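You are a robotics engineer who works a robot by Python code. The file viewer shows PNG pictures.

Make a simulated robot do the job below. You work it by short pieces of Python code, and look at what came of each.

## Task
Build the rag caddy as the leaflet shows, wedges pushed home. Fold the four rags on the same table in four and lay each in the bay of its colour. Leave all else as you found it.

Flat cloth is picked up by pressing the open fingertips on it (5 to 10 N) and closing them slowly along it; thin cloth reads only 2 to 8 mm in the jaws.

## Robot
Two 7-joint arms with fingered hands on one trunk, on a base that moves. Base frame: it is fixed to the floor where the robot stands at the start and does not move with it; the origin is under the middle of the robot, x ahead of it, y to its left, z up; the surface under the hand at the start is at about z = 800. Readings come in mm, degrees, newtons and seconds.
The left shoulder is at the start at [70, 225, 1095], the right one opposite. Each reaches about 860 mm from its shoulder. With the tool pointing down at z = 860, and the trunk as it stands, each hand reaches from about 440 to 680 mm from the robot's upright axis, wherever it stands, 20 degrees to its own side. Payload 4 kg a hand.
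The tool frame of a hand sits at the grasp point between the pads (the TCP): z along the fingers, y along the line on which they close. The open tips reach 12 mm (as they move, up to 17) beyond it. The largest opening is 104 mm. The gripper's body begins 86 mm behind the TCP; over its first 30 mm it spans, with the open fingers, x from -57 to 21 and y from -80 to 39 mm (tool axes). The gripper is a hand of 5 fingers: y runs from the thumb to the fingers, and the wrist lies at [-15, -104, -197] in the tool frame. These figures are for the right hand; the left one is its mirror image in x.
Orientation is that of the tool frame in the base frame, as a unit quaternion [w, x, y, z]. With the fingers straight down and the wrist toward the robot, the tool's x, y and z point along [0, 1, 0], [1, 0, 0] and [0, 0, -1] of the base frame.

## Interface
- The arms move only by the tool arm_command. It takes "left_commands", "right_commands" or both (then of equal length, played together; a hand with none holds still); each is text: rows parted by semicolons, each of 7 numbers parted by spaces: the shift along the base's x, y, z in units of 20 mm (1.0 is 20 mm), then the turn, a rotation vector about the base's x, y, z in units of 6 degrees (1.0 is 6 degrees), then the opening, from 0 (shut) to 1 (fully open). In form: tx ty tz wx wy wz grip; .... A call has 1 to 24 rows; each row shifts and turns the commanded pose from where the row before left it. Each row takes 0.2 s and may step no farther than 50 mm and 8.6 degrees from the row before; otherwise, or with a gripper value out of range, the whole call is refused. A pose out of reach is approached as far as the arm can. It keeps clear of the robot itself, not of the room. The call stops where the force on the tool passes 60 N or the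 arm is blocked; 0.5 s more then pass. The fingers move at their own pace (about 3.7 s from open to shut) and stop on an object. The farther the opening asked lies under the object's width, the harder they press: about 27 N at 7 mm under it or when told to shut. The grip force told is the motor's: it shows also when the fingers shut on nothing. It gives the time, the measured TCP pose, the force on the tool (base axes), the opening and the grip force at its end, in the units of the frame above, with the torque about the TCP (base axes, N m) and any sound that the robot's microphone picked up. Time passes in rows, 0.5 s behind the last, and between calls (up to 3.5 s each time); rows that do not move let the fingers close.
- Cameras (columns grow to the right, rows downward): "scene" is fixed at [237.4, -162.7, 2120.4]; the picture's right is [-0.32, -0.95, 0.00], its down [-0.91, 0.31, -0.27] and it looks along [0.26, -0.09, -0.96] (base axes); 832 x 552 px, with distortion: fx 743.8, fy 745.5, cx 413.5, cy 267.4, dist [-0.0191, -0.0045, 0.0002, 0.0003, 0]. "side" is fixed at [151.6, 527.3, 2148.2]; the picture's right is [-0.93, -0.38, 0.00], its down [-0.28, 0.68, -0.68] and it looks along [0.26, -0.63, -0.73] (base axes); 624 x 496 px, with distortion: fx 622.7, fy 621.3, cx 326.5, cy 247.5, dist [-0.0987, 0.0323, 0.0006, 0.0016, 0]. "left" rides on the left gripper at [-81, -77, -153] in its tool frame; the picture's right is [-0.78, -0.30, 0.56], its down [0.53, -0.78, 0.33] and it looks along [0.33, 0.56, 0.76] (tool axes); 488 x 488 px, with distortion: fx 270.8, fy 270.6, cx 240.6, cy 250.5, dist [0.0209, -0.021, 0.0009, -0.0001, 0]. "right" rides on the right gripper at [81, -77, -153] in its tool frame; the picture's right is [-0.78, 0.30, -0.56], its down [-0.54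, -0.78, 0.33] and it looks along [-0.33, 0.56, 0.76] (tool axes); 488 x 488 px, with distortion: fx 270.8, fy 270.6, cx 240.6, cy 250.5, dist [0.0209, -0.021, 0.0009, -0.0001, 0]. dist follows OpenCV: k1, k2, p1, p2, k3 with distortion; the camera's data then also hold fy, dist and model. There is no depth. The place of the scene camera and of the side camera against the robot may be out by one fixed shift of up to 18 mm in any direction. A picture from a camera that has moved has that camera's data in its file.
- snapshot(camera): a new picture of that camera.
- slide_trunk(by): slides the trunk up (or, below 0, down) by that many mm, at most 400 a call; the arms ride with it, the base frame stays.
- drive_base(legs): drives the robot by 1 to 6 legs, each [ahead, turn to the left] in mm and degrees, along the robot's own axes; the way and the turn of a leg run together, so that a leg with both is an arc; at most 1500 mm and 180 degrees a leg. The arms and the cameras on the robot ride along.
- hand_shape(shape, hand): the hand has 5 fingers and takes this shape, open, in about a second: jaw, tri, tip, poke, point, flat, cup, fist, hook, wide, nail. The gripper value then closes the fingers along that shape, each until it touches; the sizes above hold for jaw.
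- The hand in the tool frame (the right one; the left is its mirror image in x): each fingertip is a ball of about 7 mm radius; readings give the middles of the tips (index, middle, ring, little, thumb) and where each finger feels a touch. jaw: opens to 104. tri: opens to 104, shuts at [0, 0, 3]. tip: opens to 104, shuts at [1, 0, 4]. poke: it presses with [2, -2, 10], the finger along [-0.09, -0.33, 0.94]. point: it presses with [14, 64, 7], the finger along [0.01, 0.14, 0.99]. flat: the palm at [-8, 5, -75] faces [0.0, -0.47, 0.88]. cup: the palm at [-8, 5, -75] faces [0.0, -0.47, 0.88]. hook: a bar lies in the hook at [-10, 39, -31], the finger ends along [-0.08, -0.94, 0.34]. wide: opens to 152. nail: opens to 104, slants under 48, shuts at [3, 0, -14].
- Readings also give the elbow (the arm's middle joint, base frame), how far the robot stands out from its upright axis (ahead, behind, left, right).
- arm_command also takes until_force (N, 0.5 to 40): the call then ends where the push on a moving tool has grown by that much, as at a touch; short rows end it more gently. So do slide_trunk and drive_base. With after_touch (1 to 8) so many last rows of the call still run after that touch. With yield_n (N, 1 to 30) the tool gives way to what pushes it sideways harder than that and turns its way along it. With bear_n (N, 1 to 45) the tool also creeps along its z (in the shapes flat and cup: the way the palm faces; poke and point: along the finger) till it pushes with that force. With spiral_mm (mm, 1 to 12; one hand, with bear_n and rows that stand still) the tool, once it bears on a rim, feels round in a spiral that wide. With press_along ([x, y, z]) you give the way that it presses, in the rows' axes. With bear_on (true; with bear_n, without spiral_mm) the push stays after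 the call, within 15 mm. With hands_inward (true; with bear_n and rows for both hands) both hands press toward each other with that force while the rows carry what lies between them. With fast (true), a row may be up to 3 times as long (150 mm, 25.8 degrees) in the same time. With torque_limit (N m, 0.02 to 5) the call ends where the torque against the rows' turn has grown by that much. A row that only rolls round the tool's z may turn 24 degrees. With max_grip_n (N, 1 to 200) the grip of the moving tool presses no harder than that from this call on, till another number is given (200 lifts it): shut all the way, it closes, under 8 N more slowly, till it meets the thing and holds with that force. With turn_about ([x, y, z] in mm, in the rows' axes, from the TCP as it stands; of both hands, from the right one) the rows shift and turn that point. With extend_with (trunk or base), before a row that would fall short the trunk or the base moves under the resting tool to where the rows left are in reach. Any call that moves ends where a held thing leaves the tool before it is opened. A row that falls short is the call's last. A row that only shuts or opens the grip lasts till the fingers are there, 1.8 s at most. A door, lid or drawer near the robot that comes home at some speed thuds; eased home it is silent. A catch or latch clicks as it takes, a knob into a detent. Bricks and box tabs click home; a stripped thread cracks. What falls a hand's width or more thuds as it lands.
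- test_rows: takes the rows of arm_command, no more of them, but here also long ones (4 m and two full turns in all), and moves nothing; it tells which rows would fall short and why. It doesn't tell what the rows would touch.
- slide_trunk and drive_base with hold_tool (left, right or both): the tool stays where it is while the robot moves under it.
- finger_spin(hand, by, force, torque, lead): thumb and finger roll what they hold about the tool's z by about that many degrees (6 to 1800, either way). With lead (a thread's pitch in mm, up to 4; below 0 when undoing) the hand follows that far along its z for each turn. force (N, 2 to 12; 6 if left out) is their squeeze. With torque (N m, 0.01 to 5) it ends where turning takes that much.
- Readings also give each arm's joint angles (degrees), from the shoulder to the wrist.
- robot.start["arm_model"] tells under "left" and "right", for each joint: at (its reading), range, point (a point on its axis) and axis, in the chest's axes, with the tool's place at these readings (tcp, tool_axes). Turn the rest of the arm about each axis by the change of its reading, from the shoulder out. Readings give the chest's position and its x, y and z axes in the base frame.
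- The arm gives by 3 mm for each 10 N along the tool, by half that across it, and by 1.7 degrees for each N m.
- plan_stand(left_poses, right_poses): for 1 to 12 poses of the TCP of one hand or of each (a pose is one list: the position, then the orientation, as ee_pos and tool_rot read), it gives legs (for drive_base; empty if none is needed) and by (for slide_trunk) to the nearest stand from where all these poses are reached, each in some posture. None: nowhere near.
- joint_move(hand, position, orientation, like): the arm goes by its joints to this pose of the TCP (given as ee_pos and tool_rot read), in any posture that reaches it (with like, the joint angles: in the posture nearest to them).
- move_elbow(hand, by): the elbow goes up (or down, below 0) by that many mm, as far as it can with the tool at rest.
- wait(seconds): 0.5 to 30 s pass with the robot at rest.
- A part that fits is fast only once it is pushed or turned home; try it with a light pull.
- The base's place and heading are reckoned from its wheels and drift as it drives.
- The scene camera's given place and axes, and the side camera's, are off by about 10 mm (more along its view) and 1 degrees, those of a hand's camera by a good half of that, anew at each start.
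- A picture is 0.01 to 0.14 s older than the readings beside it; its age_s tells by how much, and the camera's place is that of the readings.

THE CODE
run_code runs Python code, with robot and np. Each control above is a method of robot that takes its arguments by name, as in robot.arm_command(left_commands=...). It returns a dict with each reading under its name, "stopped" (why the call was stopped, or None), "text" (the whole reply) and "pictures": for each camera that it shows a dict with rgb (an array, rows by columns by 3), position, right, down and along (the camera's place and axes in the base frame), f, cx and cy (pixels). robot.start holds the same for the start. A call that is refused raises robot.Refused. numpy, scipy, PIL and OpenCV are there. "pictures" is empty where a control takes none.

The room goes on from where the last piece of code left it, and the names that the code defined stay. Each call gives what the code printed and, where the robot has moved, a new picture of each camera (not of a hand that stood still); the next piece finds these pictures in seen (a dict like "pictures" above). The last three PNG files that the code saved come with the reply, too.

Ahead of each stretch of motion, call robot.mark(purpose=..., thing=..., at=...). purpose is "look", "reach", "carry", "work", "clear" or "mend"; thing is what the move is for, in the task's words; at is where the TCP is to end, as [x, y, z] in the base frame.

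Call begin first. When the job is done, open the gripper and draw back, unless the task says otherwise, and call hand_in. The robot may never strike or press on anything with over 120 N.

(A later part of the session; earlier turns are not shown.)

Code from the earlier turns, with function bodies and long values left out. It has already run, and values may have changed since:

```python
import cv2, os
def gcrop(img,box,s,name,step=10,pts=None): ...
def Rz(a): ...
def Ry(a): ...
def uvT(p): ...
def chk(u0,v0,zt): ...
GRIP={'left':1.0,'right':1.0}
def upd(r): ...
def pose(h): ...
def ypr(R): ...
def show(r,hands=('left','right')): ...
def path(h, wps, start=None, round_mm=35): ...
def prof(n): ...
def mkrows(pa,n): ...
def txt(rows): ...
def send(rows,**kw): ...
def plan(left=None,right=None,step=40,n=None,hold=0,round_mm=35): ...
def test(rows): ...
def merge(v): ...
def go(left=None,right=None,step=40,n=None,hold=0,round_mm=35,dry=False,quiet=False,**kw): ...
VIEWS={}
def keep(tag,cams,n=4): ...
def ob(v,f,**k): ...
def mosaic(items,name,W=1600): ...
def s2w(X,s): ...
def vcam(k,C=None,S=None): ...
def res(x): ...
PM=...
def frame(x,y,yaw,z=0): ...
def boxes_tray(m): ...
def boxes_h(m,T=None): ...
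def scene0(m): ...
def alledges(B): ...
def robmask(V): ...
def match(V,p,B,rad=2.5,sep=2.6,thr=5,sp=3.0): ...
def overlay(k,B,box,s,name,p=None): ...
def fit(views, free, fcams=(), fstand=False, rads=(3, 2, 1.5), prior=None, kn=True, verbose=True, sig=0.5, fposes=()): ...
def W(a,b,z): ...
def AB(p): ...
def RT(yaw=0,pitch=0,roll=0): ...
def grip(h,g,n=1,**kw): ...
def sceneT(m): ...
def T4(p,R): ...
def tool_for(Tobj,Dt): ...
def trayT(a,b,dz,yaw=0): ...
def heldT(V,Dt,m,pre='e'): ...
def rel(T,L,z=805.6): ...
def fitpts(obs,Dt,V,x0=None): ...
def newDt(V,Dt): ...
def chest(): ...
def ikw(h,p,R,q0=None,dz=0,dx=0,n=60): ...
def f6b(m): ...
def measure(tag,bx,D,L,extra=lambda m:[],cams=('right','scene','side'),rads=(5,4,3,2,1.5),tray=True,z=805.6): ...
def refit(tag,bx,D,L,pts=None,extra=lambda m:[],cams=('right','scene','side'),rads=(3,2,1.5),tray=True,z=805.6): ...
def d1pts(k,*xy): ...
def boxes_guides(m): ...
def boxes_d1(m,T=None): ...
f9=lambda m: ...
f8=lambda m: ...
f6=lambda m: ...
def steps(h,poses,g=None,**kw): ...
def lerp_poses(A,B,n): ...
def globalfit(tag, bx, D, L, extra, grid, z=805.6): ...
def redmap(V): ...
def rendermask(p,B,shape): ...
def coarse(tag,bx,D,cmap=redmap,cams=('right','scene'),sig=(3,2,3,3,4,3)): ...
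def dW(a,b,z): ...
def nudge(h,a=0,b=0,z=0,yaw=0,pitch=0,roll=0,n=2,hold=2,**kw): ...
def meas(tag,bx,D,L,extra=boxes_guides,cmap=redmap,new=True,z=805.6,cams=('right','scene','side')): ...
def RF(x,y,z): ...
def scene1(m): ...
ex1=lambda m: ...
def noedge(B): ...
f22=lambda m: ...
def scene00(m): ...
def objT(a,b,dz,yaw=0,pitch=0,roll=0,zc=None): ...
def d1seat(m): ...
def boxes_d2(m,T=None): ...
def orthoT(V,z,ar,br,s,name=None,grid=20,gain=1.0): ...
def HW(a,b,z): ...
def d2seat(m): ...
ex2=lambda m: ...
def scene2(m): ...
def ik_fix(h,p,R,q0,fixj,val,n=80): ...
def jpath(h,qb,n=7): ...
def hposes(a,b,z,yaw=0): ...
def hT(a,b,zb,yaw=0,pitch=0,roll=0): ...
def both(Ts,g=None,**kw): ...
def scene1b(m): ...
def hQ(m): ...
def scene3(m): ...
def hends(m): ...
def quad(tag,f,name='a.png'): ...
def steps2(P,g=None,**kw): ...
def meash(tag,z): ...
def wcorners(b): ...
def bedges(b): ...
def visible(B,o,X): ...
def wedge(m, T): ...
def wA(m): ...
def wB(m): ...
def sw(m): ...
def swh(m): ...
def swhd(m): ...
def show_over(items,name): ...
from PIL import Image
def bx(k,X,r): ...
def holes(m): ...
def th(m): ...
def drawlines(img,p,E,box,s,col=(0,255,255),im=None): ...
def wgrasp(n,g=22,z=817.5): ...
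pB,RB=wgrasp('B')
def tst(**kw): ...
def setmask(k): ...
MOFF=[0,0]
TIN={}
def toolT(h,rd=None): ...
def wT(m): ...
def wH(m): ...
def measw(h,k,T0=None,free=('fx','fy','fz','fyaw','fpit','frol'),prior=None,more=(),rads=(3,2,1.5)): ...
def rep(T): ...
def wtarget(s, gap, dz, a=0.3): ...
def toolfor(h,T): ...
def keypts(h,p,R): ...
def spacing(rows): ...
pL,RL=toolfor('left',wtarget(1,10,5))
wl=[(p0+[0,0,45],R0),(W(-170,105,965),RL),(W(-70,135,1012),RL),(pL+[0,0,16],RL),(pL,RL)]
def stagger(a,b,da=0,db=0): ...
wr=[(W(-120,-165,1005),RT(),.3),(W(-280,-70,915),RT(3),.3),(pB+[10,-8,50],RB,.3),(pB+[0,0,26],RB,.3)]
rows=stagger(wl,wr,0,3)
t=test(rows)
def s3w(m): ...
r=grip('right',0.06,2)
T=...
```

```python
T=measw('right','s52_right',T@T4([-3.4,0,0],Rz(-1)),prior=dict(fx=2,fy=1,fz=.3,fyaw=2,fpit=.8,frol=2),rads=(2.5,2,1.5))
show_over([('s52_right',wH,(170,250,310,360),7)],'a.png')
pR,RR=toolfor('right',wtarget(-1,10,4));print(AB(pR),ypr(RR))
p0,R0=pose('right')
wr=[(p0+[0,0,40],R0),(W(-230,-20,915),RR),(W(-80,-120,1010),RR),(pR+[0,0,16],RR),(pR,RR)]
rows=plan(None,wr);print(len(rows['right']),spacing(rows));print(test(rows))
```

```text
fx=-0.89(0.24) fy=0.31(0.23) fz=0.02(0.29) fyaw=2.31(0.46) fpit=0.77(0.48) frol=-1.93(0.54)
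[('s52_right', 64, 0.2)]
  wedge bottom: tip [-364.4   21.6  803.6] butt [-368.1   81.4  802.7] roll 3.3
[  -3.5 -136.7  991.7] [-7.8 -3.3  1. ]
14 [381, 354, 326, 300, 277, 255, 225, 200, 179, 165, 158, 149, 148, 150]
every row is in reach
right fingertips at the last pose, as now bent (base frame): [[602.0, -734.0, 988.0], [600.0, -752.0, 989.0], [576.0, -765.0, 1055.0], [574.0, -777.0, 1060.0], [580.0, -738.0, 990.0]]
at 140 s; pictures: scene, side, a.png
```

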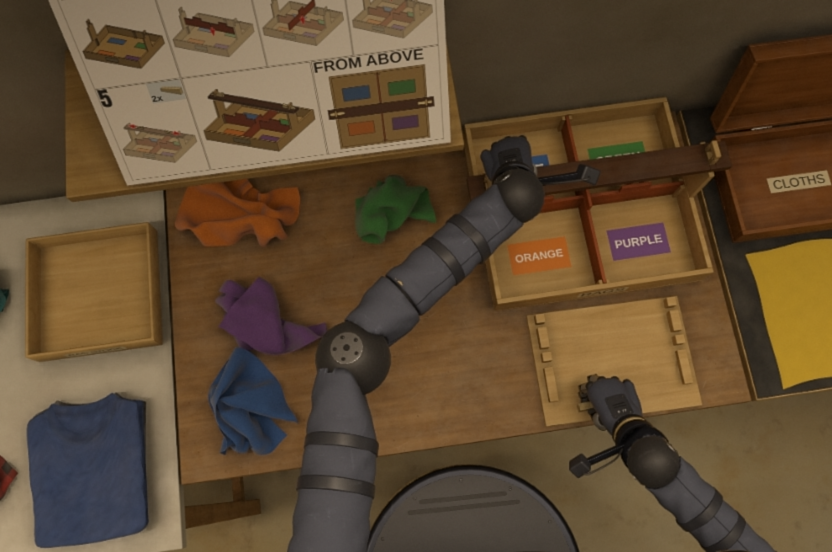

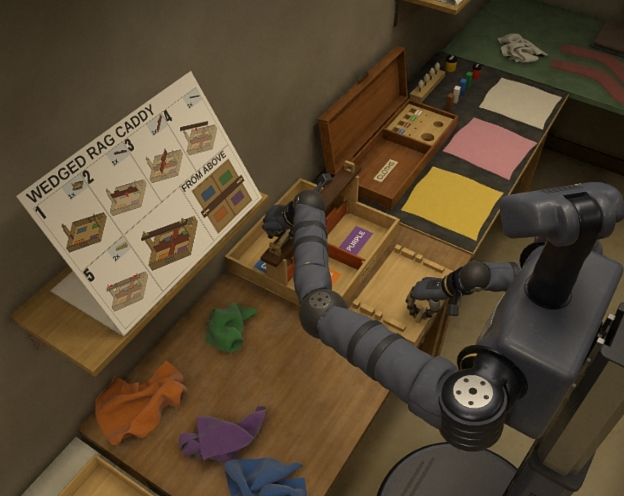

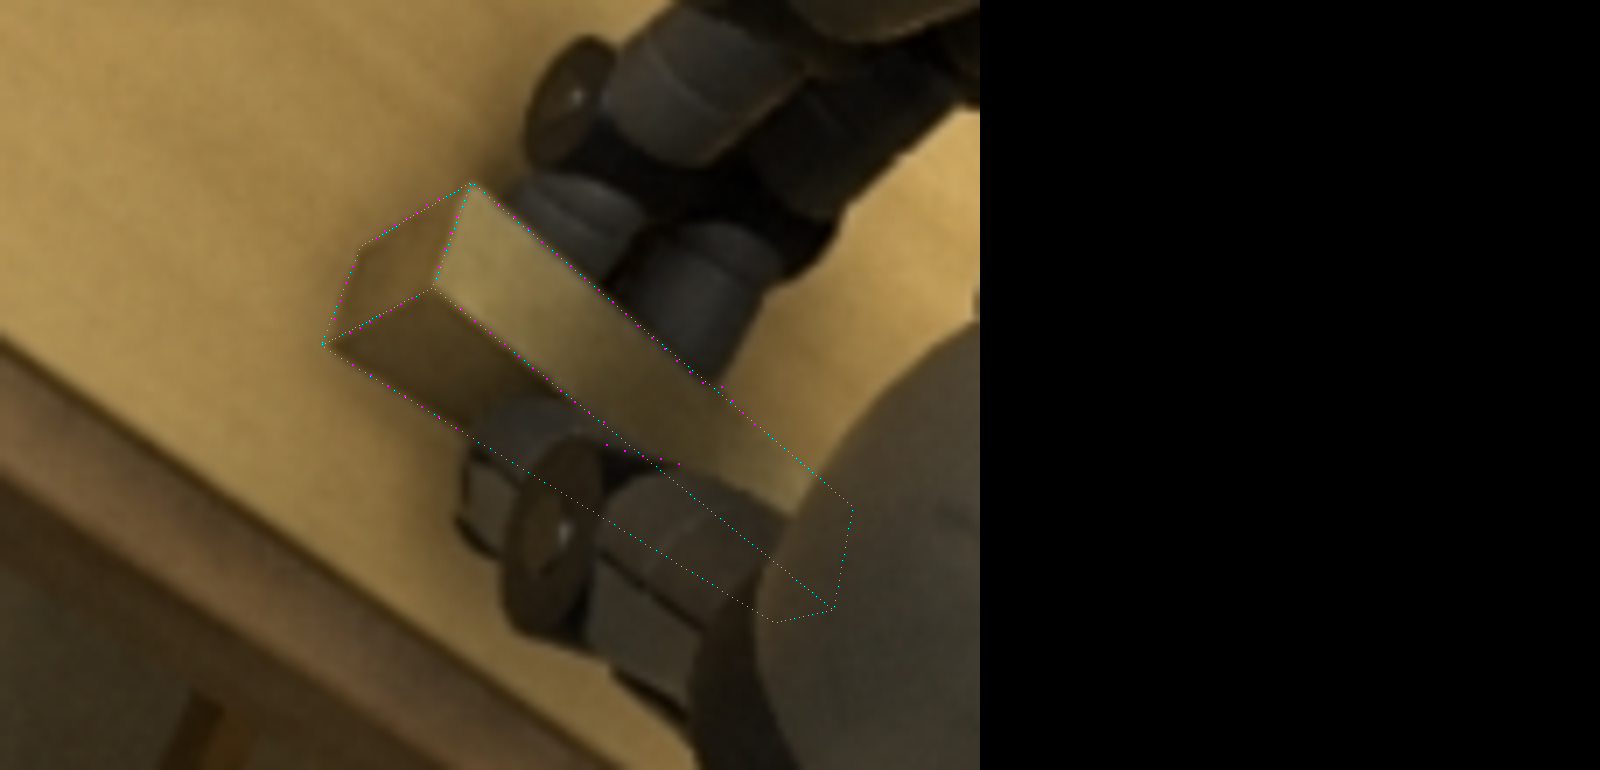

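```python
robot.mark(purpose='carry',thing='wedge',at=list(np.round(pR)))
r=send(rows);show(r);print(r['left_fingertips'],r['right_fingertips'])
keep('s53',['left','right','scene','side'],5)
MOFF[:]=[5,0]
T=measw('right','s53_right',prior=dict(fx=2,fy=1,fz=.8,fyaw=2,fpit=1.5,frol=3),rads=(4,2.5,1.5))
show_over([('s53_right',s3w,(110,200,330,420),4.5)],'a.png')
```

```text
t 143.7 stopped: None
  left [636.0, -470.6, 993.4] ypr [ -9.    1.  -11.2] F [-0.9, -0.5, -1.8] M [-0.03, -0.02, 0.08] w 10.1 gf 8.2 q [ 82.  -6. -85.  48.  52. -62.  68.] el [400.0, -127.0, 1196.0]
  right [588.1, -740.7, 990.6] ypr [-7.9 -3.3  0.9] F [-0.8, -2.5, 0.9] M [0.24, 0.07, 0.4] w 14.4 gf 27.3 q [ 52.  34. -20.  65.  43. -70.  -3.] el [184.0, -671.0, 1088.0]
  > left_touch: [[-9.3, 5.4, 2.1], [9.1, 5.7, 3.1], -, -, [-0.7, -5.5, 3.3]]
  > right_touch: [[9.7, 8.5, 2.9], [-9.7, 7.7, 2.1], -, -, [0.3, -3.7, 0.7]]
  > right joints allow a turn about the tool's z of: [100.0, -50.0]
[[-8.9, 11.0, 3.8], [9.3, 11.9, 3.0], [25.3, -5.1, -66.6], [36.5, -4.9, -71.6], [0.1, -11.9, 3.1]] [[9.0, 11.5, 3.1], [-8.6, 13.5, 2.7], [-24.5, -4.8, -64.9], [-36.8, -4.5, -70.4], [0.3, -9.4, 1.7]]
fx=0.12(0.44) fy=0.46(0.31) fz=-0.02(0.66) fyaw=1.72(0.47) fpit=1.79(0.52) frol=0.20(0.62)
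[('s53_right', 61, 0.17)]
  wedge bottom: tip [   1.2 -176.9  977.9] butt [  -0.5 -116.9  975.9] roll -0.2
at 144 s; pictures: scene, right, side, a.png
```

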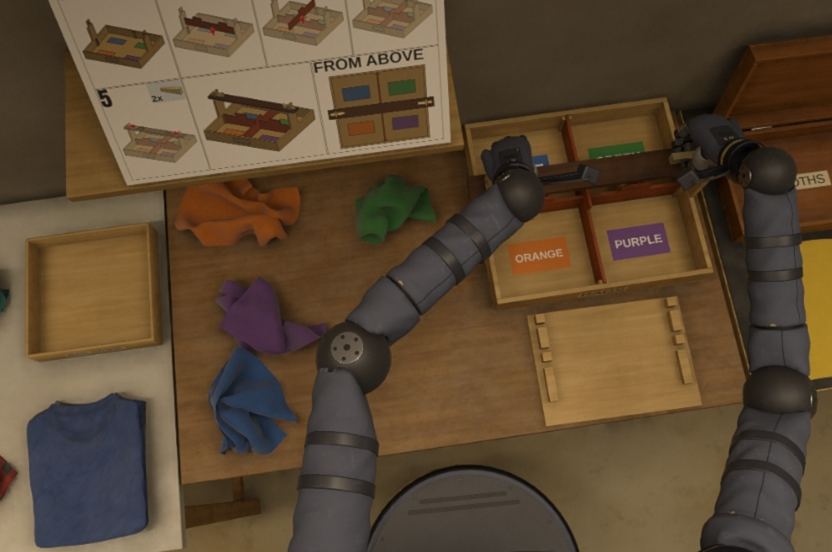

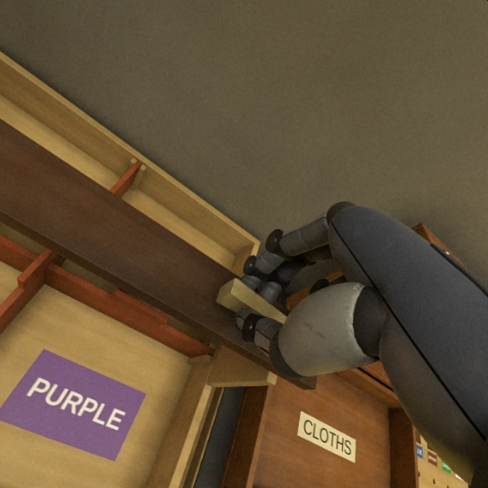

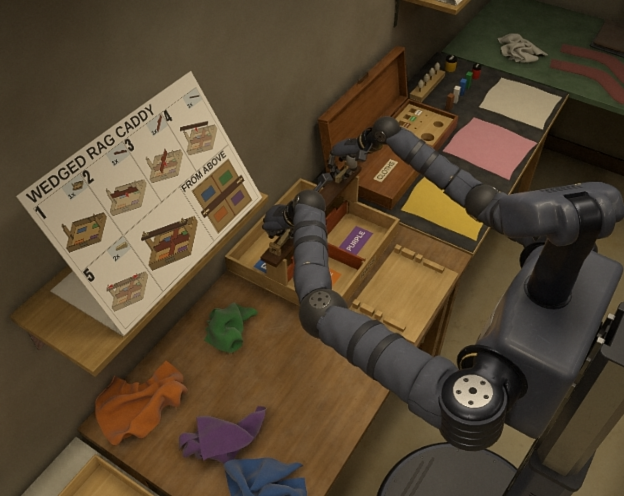

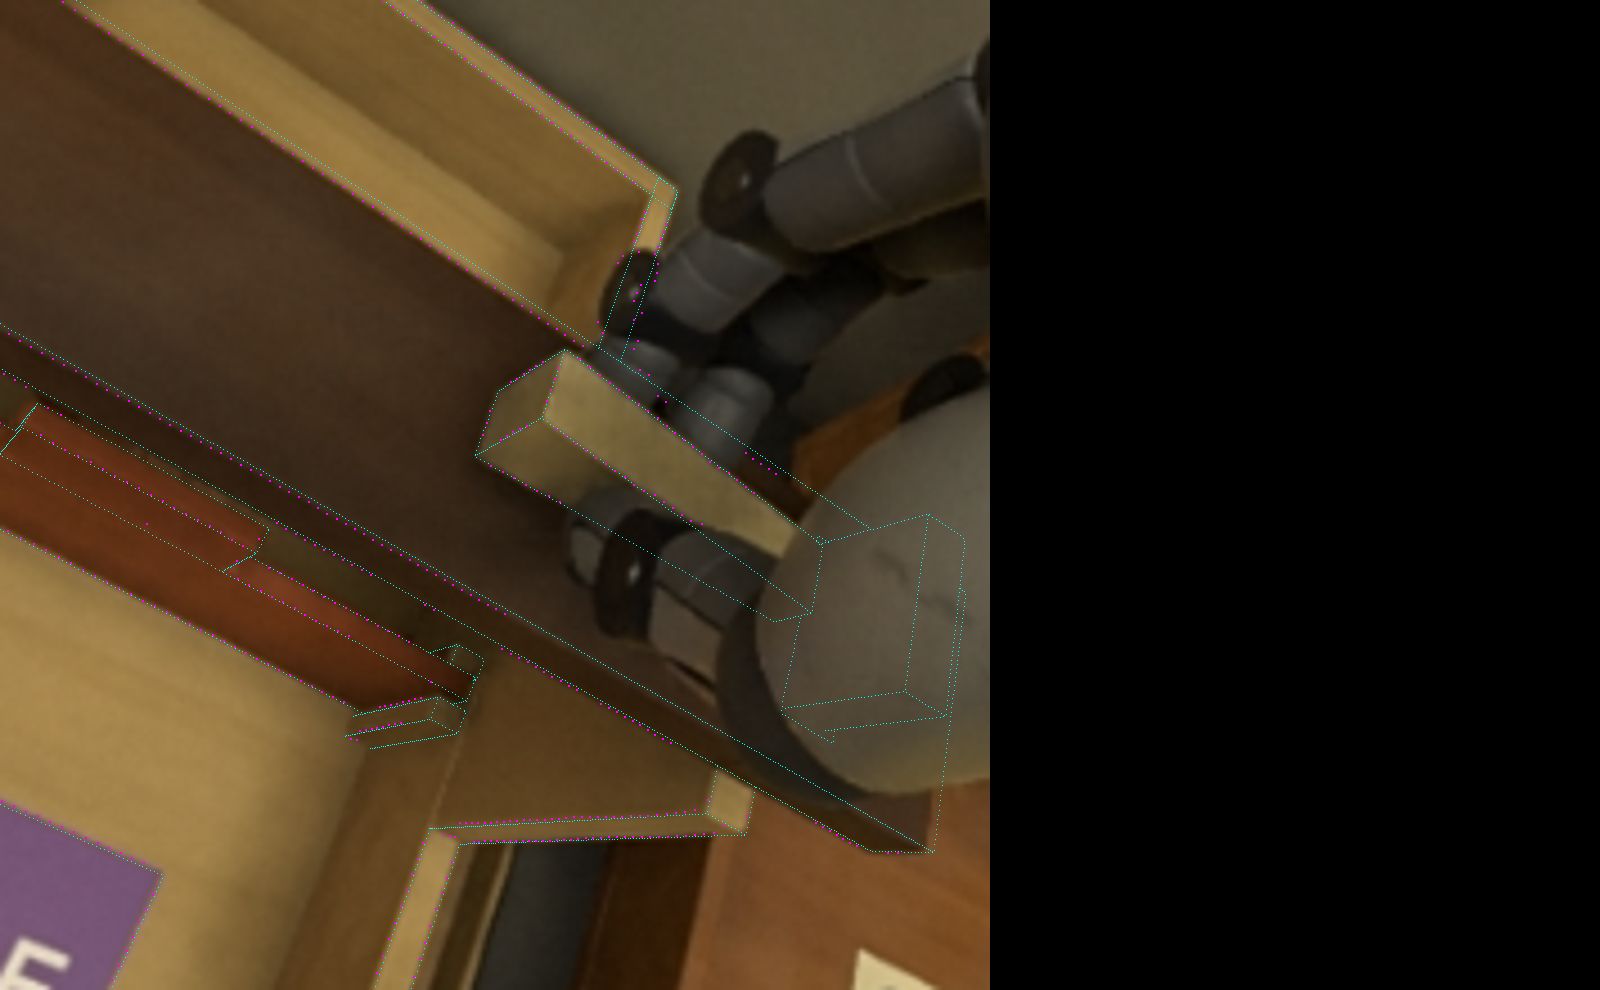

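```python
def fingmask(k):
    V=VIEWS[k];setmask(k);m=V['rm'].copy();del V['rm'];m2=robmask(V);V['rm_w']=m;V['rm_t']=m|m2
    P=np.array([(140,200),(235,232),(255,262),(282,290),(282,320),(200,340),(140,300)])
    if V['cam']=='right': P[:,0]=490-P[:,0]
    mm=np.zeros((488,488),np.uint8);cv2.fillPoly(mm,[P.astype(np.int32)],1);V['rm_t']=V['rm_t']|(mm>0);V['rm']=V['rm_t']
fit([('s48_left',scene3),('s48_right',scene3)],['tx','ty','tyaw','Qa','Qb','Qz','Qyaw','Qpitch','hz1','hW'],rads=(2.5,2,1.5),prior=dict(hz1=1,hW=.5,Qz=.5))
for k in('s53_left','s53_right'):
    fingmask(k);PM0=dict(PM)
    fit([(k,scene3)],['tx','ty','tyaw','Qa','Qz'],rads=(2,1.5),prior=dict(Qa=.5,Qz=.5));print(' handle top',PM['Qz']+PM['hz1']-PM['hz0'])
    h=k.split('_')[1];MOFF[:]=[5,0]
    T=measw(h,k,prior=dict(fx=2,fy=1,fz=.8,fyaw=2,fpit=1.5,frol=3),rads=(2,1.5))
    PM.update({n:PM0[n] for n in['tx','ty','tyaw','Qa','Qz']})
```

```text
tx=614.75(0.03) ty=-605.67(0.03) tyaw=-9.49(0.01) Qa=-0.71(0.13) Qb=-0.63(0.24) Qz=959.21(0.45) Qyaw=0.05(0.02) Qpitch=0.75(0.58) hz1=830.87(0.47) hW=23.99(0.11)
[('s48_left', 792, 0.18), ('s48_right', 797, 0.18)]
tx=614.34(0.04) ty=-605.78(0.04) tyaw=-9.55(0.02) Qa=-0.62(0.08) Qz=958.87(0.21)
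[('s53_left', 844, 0.18)]
 handle top 971.7786043086368
fx=0.29(0.35) fy=-0.35(0.22) fz=-0.06(0.73) fyaw=-0.31(0.43) fpit=-0.86(0.61) frol=-0.14(0.66)
[('s53_left', 42, 0.09)]
  wedge bottom: tip [  0.1 175.7 977.7] butt [ -1.1 115.7 977.8] roll -0.0
tx=614.66(0.04) ty=-605.50(0.04) tyaw=-9.60(0.01) Qa=-0.53(0.08) Qz=959.33(0.16)
[('s53_right', 915, 0.2)]
 handle top 972.2352280967708
fx=-0.04(0.43) fy=0.02(0.31) fz=-0.06(0.67) fyaw=0.01(0.47) fpit=-0.00(0.52) frol=-0.01(0.61)
[('s53_right', 61, 0.17)]
  wedge bottom: tip [   1.  -177.3  977.8] butt [  -0.8 -117.3  975.8] roll -0.2
at 144 s; pictures: none, as the robot has not moved
```

```python
PM.update(tx=614.5,ty=-605.65,tyaw=-9.56,Qa=-0.6,Qz=959.1,hz1=PM['hz0']+13.8)
robot.mark(purpose='work',thing='wedge',at=list(np.round(W(0,150,989))))
P={}
for h,s in(('left',1),('right',-1)):
    a=toolfor(h,wtarget(s,4,0.3,a=0.0));b=toolfor(h,wtarget(s,-4,0.0,a=0.0))
    print(h,AB(a[0]),ypr(a[1]),AB(pose(h)[0]))
    P[h]=lerp_poses(pose(h),a,3)+lerp_poses(a,b,3)+[b]*1
r=steps2(P)
keep('s54',['left','right'],5)
def chk(k):
    fingmask(k);PM0=dict(PM)
    fit([(k,scene3)],['tx','ty','tyaw','Qa','Qz'],rads=(3,2,1.5),prior=dict(Qa=.5,Qz=.5))
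    h=k.split('_')[1]
    T=measw(h,k,prior=dict(fx=2,fy=2,fz=.8,fyaw=2,fpit=1.5,frol=3),rads=(3,2,1.5))
    im=overlay(k,s3w(PM),(150,220,330,400),4.4,None)
    PM.update({n:PM0[n] for n in['tx','ty','tyaw','Qa','Qz']});return np.array(im)
Image.fromarray(np.hstack([chk('s54_left'),chk('s54_right')])).save('a.png')
```

```text
left [ -0.4 142.8 990. ] [ -7.8   0.9 -11.1] [ -1.2 136.7 993.4]
right [  -3.4 -142.5  988.4] [-9.6 -3.1  2.8] [  -3.6 -137.6  990.6]
t 145.4 stopped: None
  left [639.5, -457.0, 989.8] ypr [ -7.7   1.  -11.3] F [-1.7, -0.9, -1.1] M [-0.2, -0.18, -0.02] w 10.1 gf 8.1 q [ 81.  -4. -85.  51.  51. -63.  70.] el [404.0, -115.0, 1193.0]
  right [587.2, -751.6, 987.7] ypr [-9.8 -3.2  2.9] F [-0.4, 2.5, -1.3] M [0.05, -0.12, 0.03] w 14.0 gf 26.8 q [ 52.  35. -19.  63.  44. -70.  -4.] el [184.0, -672.0, 1089.0]
  > left_touch: [[-8.5, 5.8, 2.4], [8.9, 6.3, 2.9], -, -, [-2.6, -6.1, 3.1]]
  > right_touch: [[8.8, 8.5, 2.6], [-9.6, 7.5, 1.5], -, -, [-0.2, -3.6, 1.2]]
  > left joints allow a turn about the tool's z of: [70.0, -30.0]
  > right joints allow a turn about the tool's z of: [100.0, -40.0]
tx=614.25(0.04) ty=-605.73(0.04) tyaw=-9.53(0.02) Qa=-0.65(0.08) Qz=957.85(0.21)
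[('s54_left', 832, 0.2)]
fx=-0.27(0.35) fy=-1.85(0.23) fz=-0.03(0.73) fyaw=0.69(0.43) fpit=-1.30(0.61) frol=0.35(0.62)
[('s54_left', 45, 0.11)]
  wedge bottom: tip [ -0.1 187.8 973.3] butt [  0.8 127.8 974.8] roll -0.4
tx=614.55(0.04) ty=-605.64(0.04) tyaw=-9.56(0.02) Qa=-0.33(0.09) Qz=958.17(0.17)
[('s54_right', 894, 0.22)]
fx=-0.09(0.43) fy=-0.14(0.32) fz=-0.12(0.68) fyaw=0.20(0.49) fpit=-0.28(0.52) frol=0.18(0.62)
[('s54_right', 59, 0.18)]
  wedge bottom: tip [   0.8 -187.5  973.3] butt [   0.7 -127.5  973.7] roll -0.2
at 145 s; pictures: scene, right, left, side, a.png
```

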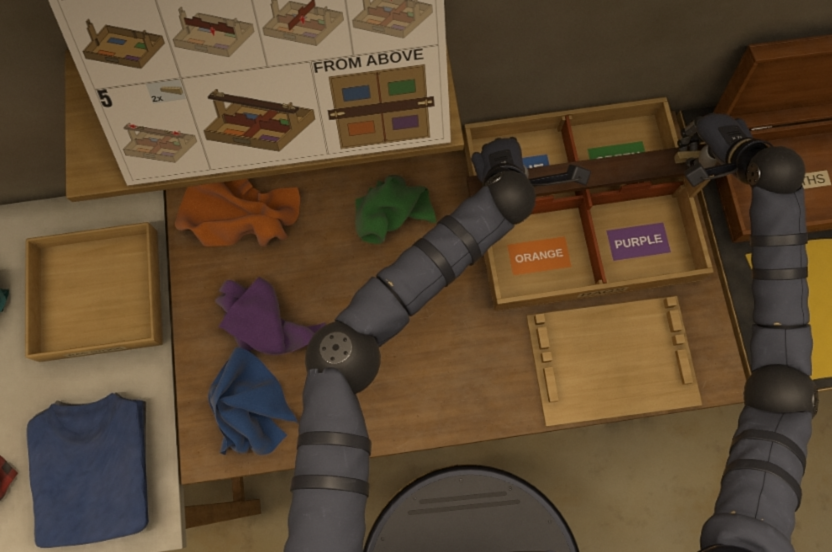

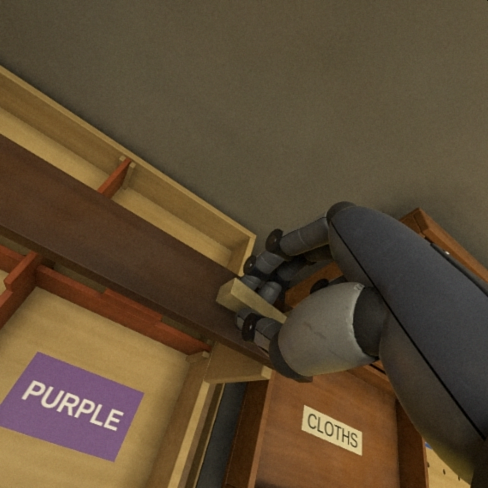

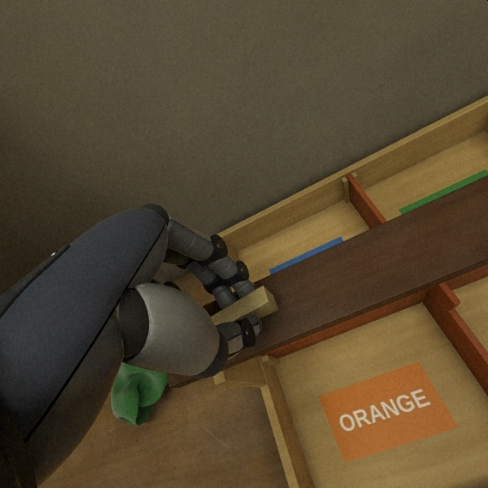

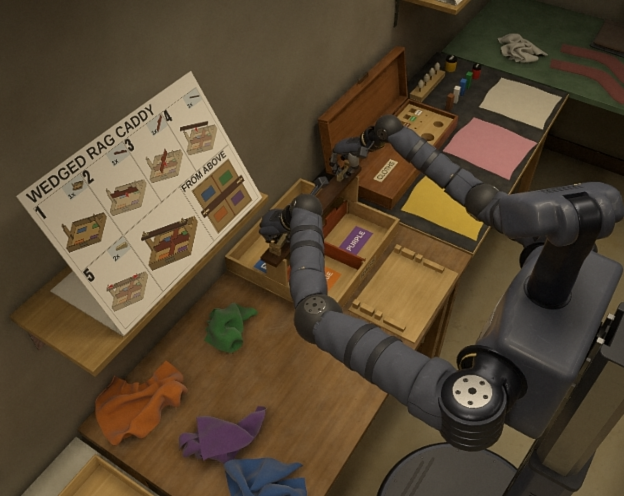

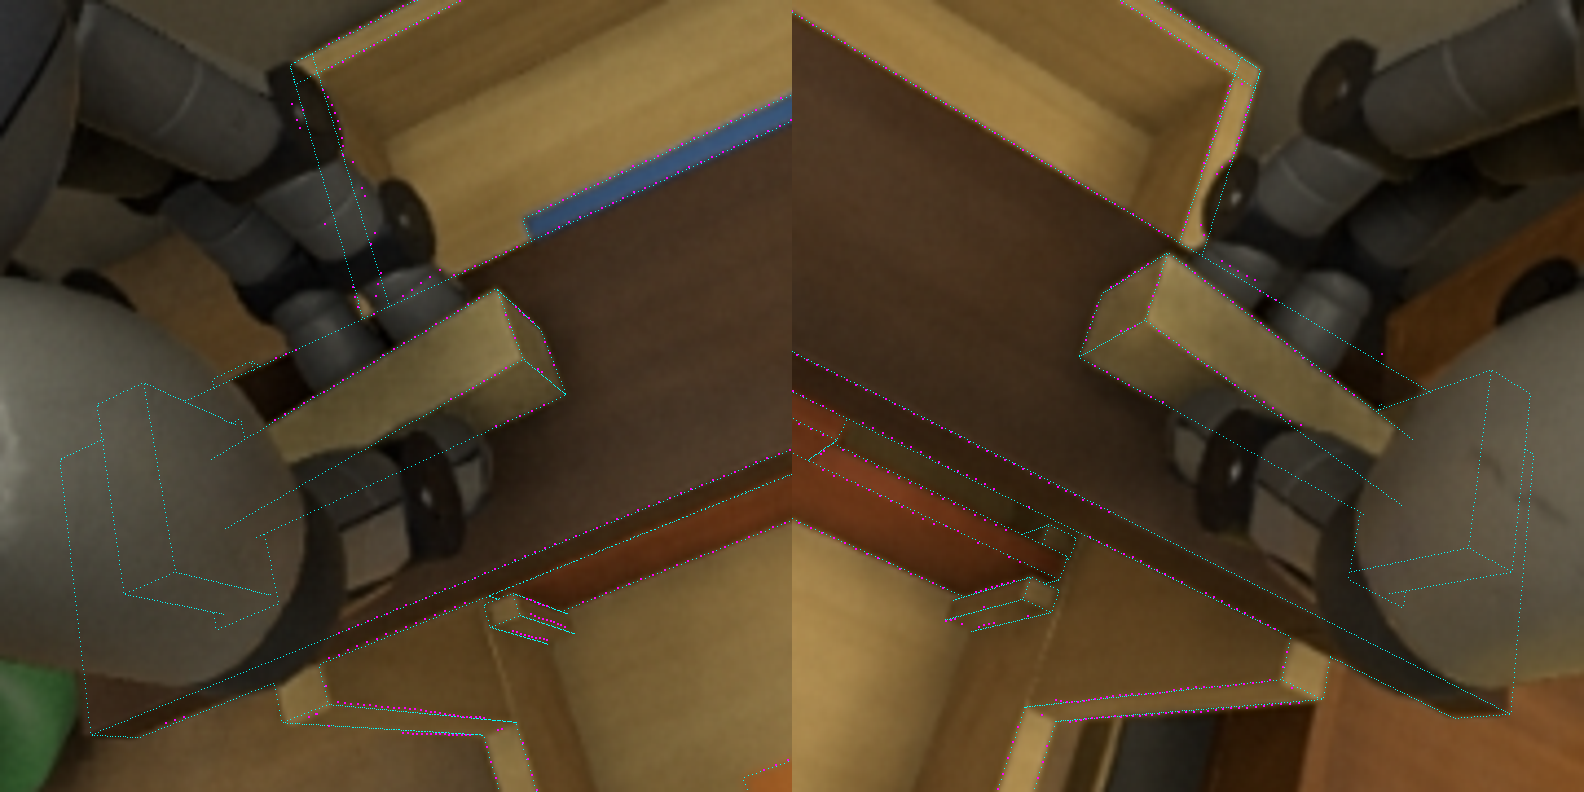

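```python
keep('s54',['scene','side'],10)
r=robot.snapshot(camera='left');print([k for k in r if k!='pictures'][:30])
TL=toolT('left')@TIN['left'];TR=toolT('right')@TIN['right']
def s3ww(m): return scene3(m)+wedge(m,TL)+wedge(m,TR)
XL=W(0,175,985);XR=W(0,-165,985)
items=[('s54_side',bx('s54_side',XL,22),12),('s54_side',bx('s54_side',XR,22),12),('s54_scene',bx('s54_scene',XR,30),8.8),('s54_scene',bx('s54_scene',XL,30),8.8)]
show_over([(k,s3ww,b,s) for k,b,s in items],'a.png');mosaic([(np.clip(VIEWS[k]['rgb']*1.6,0,255).astype(np.uint8),b,s) for k,b,s in items],'b.png')
```

```text
['stopped', 'text', 'taken']
at 145 s; pictures: a.png, b.png
```

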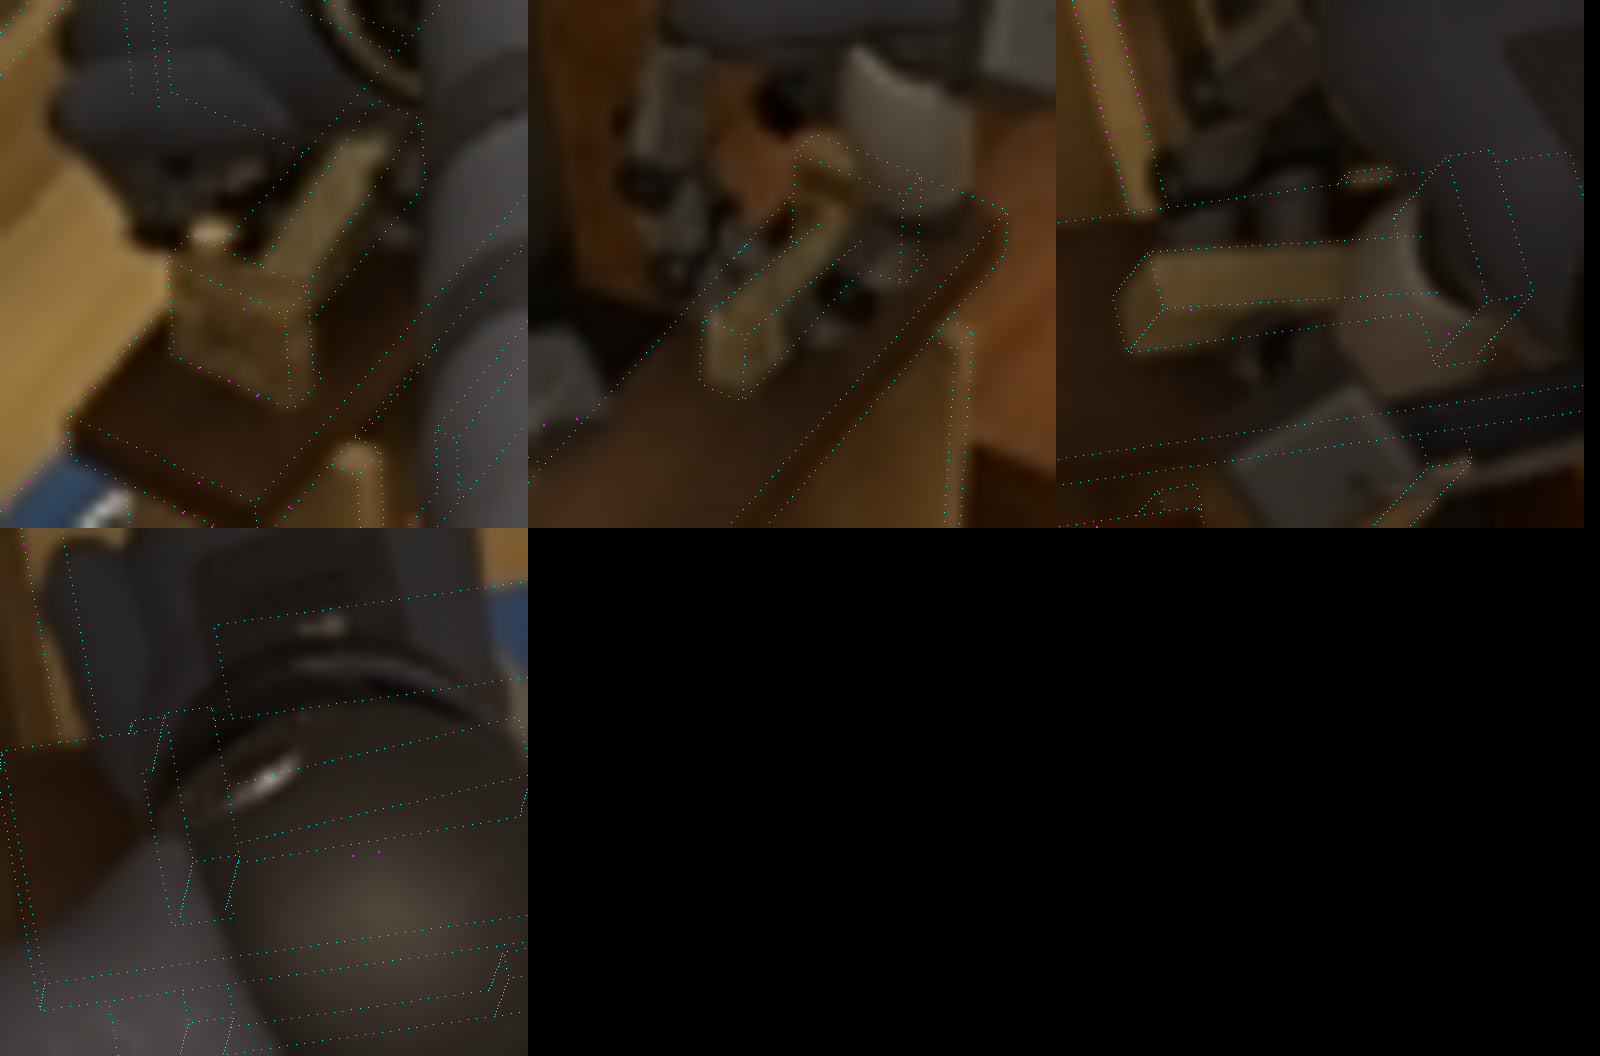

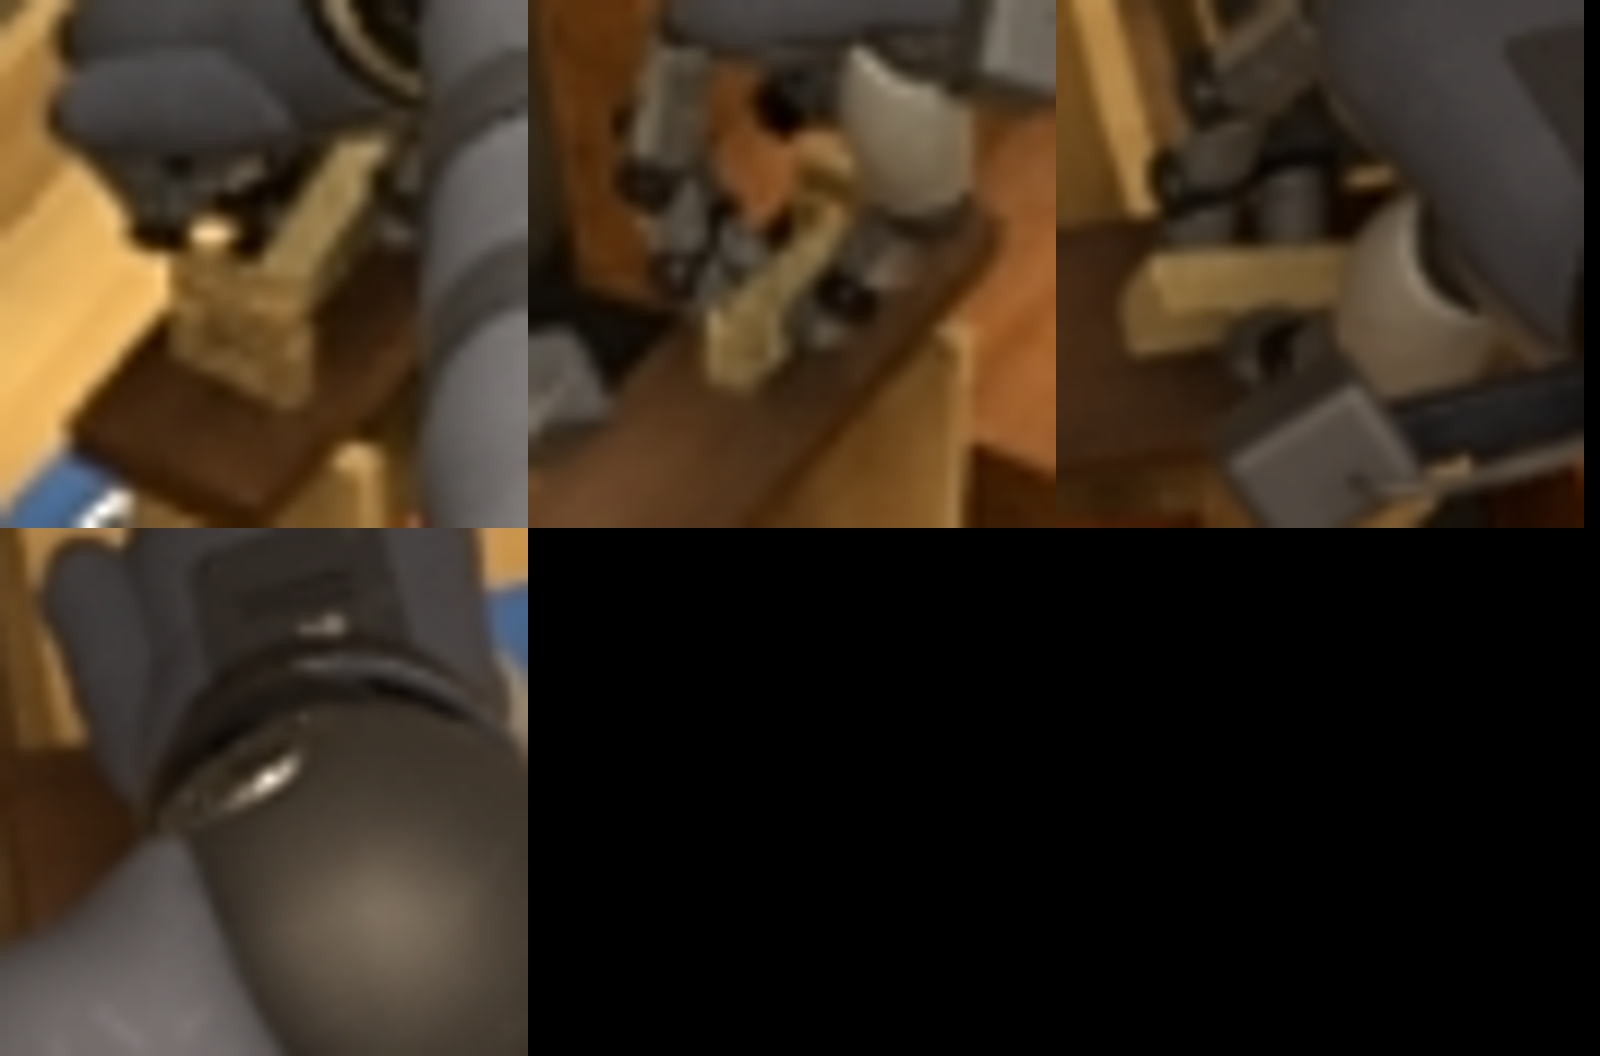

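```python
def both(db,dz=0,da=(0,0),n=2,hold=2,**kw):
    P={}
    for h,s,a,d in(('left',1,da[0],db[0]),('right',-1,da[1],db[1])):
        p,R=pose(h);B=(p+dW(a,s*d,dz),R);P[h]=lerp_poses((p,R),B,n)+[B]*hold
    return steps2(P,**kw)
r=both((4,4.5),0,(0,-0.3))
keep('s55',['left','right'],5)
Image.fromarray(np.hstack([chk('s55_left'),chk('s55_right')])).save('a.png')
```

```text
t 146.7 stopped: None
  left [639.8, -452.7, 990.4] ypr [ -7.7   1.  -11.3] F [-2.1, -1.5, -1.7] M [-0.32, -0.38, 0.05] w 7.9 gf 3.1 q [ 81.  -3. -85.  52.  51. -63.  70.] el [406.0, -110.0, 1193.0]
  right [587.0, -754.2, 988.2] ypr [-9.6 -3.2  3. ] F [-0.8, 4.1, -0.2] M [0.33, -0.22, 0.19] w 14.8 gf 27.2 q [ 52.  35. -18.  62.  44. -69.  -4.] el [184.0, -673.0, 1091.0]
  > left_mean force: [-1.22, -2.83, -0.73]
  > left_touch: [[-9.4, 6.1, 4.3], [9.5, 6.0, 3.1], -, -, [0.0, -5.6, 3.3]]
  > right_mean force: [-0.84, 4.86, -0.18]
  > right_touch: [[6.1, 7.9, 3.0], [-8.3, 8.0, 2.1], -, -, [0.7, -3.2, 0.5]]
  > left joints allow a turn about the tool's z of: [70.0, -30.0]
  > right joints allow a turn about the tool's z of: [100.0, -40.0]
tx=614.43(0.04) ty=-605.54(0.04) tyaw=-9.51(0.02) Qa=-0.59(0.08) Qz=957.84(0.21)
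[('s55_left', 813, 0.2)]
fx=-0.10(0.36) fy=0.91(0.35) fz=-0.46(0.73) fyaw=-0.75(0.51) fpit=-0.10(0.95) frol=-0.30(0.65)
[('s55_left', 40, 0.16)]
  wedge bottom: tip [ -0.3 192.8 973.4] butt [ -0.2 132.8 975. ] roll -0.1
tx=614.49(0.04) ty=-605.62(0.04) tyaw=-9.55(0.02) Qa=-0.34(0.09) Qz=958.23(0.17)
[('s55_right', 876, 0.21)]
fx=0.12(0.43) fy=-0.76(0.33) fz=-0.01(0.67) fyaw=-0.58(0.54) fpit=-1.02(0.56) frol=0.47(0.57)
[('s55_right', 64, 0.22)]
  wedge bottom: tip [   0.8 -189.3  973.1] butt [   1.1 -129.3  974.8] roll -0.7
at 147 s; pictures: scene, left, side, a.png
```

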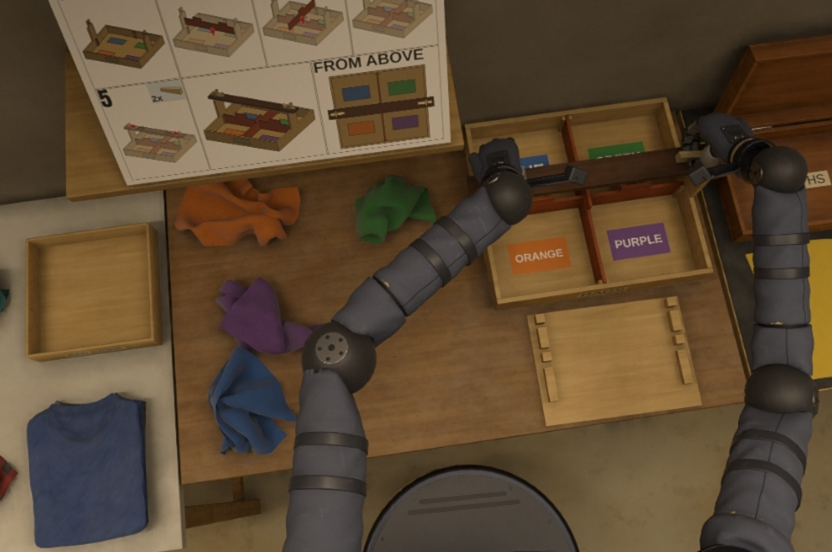

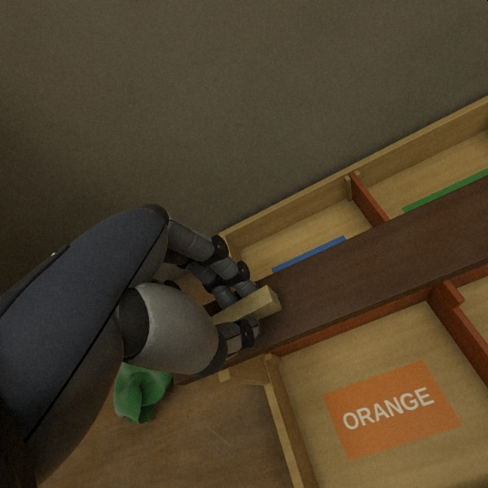

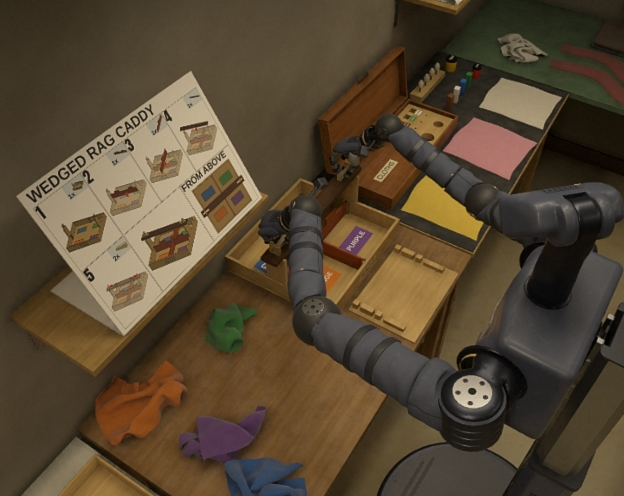

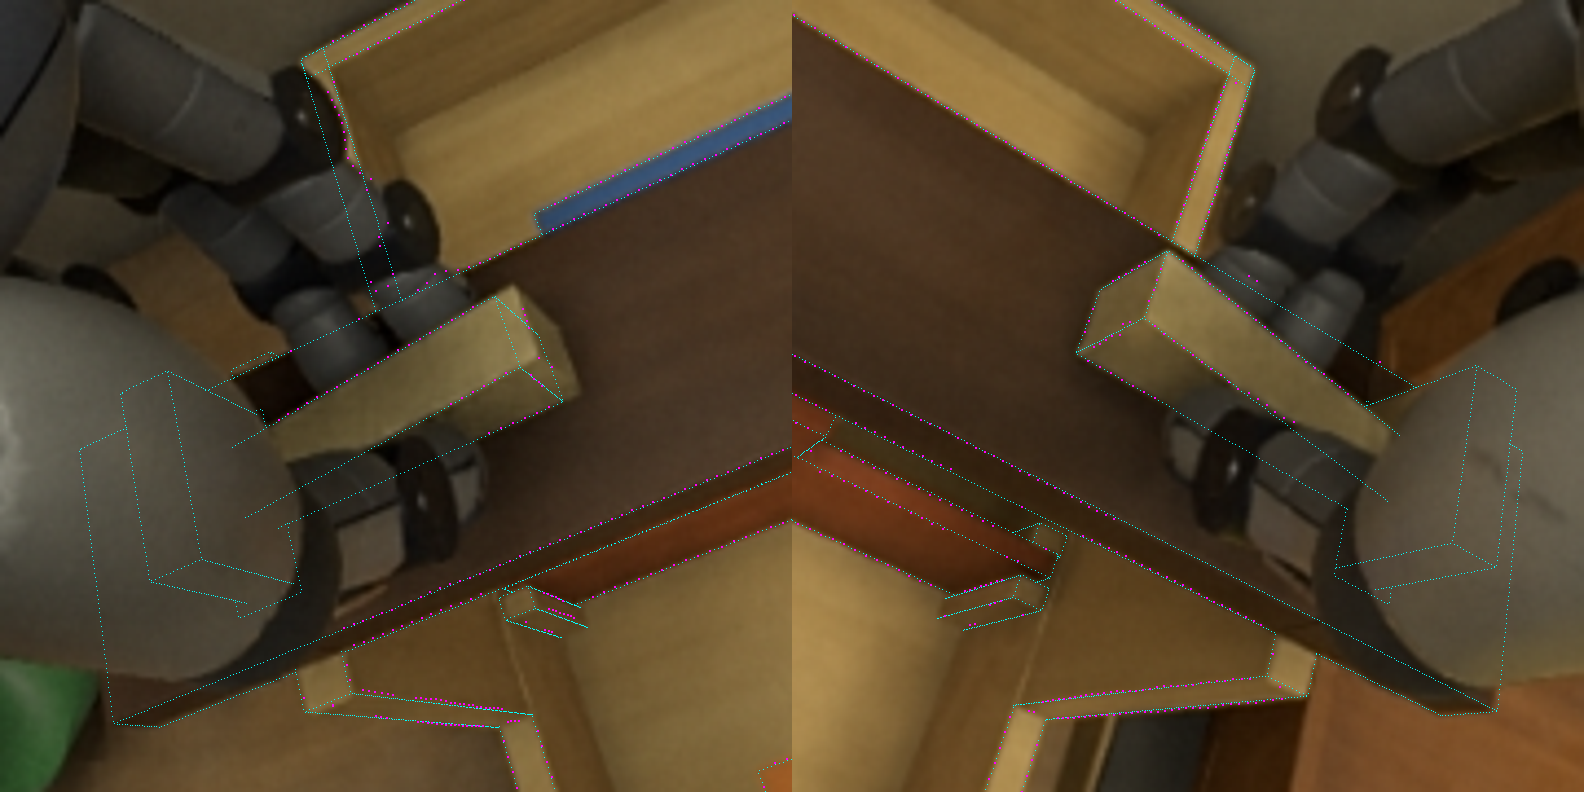

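```python
keep('s55',['scene','side'],16)
TIN['left']=TIN['left']@T4([0,-4.5,0],np.eye(3))
im1=chk('s55_left')
XL=W(0,165,985);XR=W(0,-160,985)
TL=toolT('left')@TIN['left'];TR=toolT('right')@TIN['right']
for k in('s55_scene','s55_side'):
    fit([(k,scene3)],['Qa'],fposes=[k],rads=(2,1.5),prior=dict(Qa=.1))
gcrop(np.clip(VIEWS['s55_scene']['rgb']*2.0,0,255).astype(np.uint8),bx('s55_scene',XR,25),20,'a.png',5)
gcrop(np.clip(VIEWS['s55_side']['rgb']*2.0,0,255).astype(np.uint8),bx('s55_side',XL,20),25,'b.png',5)
Image.fromarray(im1).save('c.png')
```

```text
tx=614.43(0.04) ty=-605.54(0.04) tyaw=-9.51(0.02) Qa=-0.59(0.08) Qz=957.84(0.21)
[('s55_left', 813, 0.2)]
fx=0.01(0.33) fy=1.09(0.22) fz=0.23(0.72) fyaw=-0.18(0.39) fpit=-0.01(0.58) frol=0.82(0.56)
[('s55_left', 49, 0.09)]
  wedge bottom: tip [ -0.2 189.4 973.7] butt [ -0.3 129.4 975.3] roll -0.9
Qa=-0.73(0.08)
s55_scene 0.01 -0.17 0.09 0.01 -0.01 0.01
[('s55_scene', 811, 0.16)]
Qa=-0.74(0.10)
s55_side -0.04 -0.04 -0.03 0.01 -0.01 0.02
[('s55_side', 160, 0.17)]
at 147 s; pictures: a.png, b.png, c.png
```

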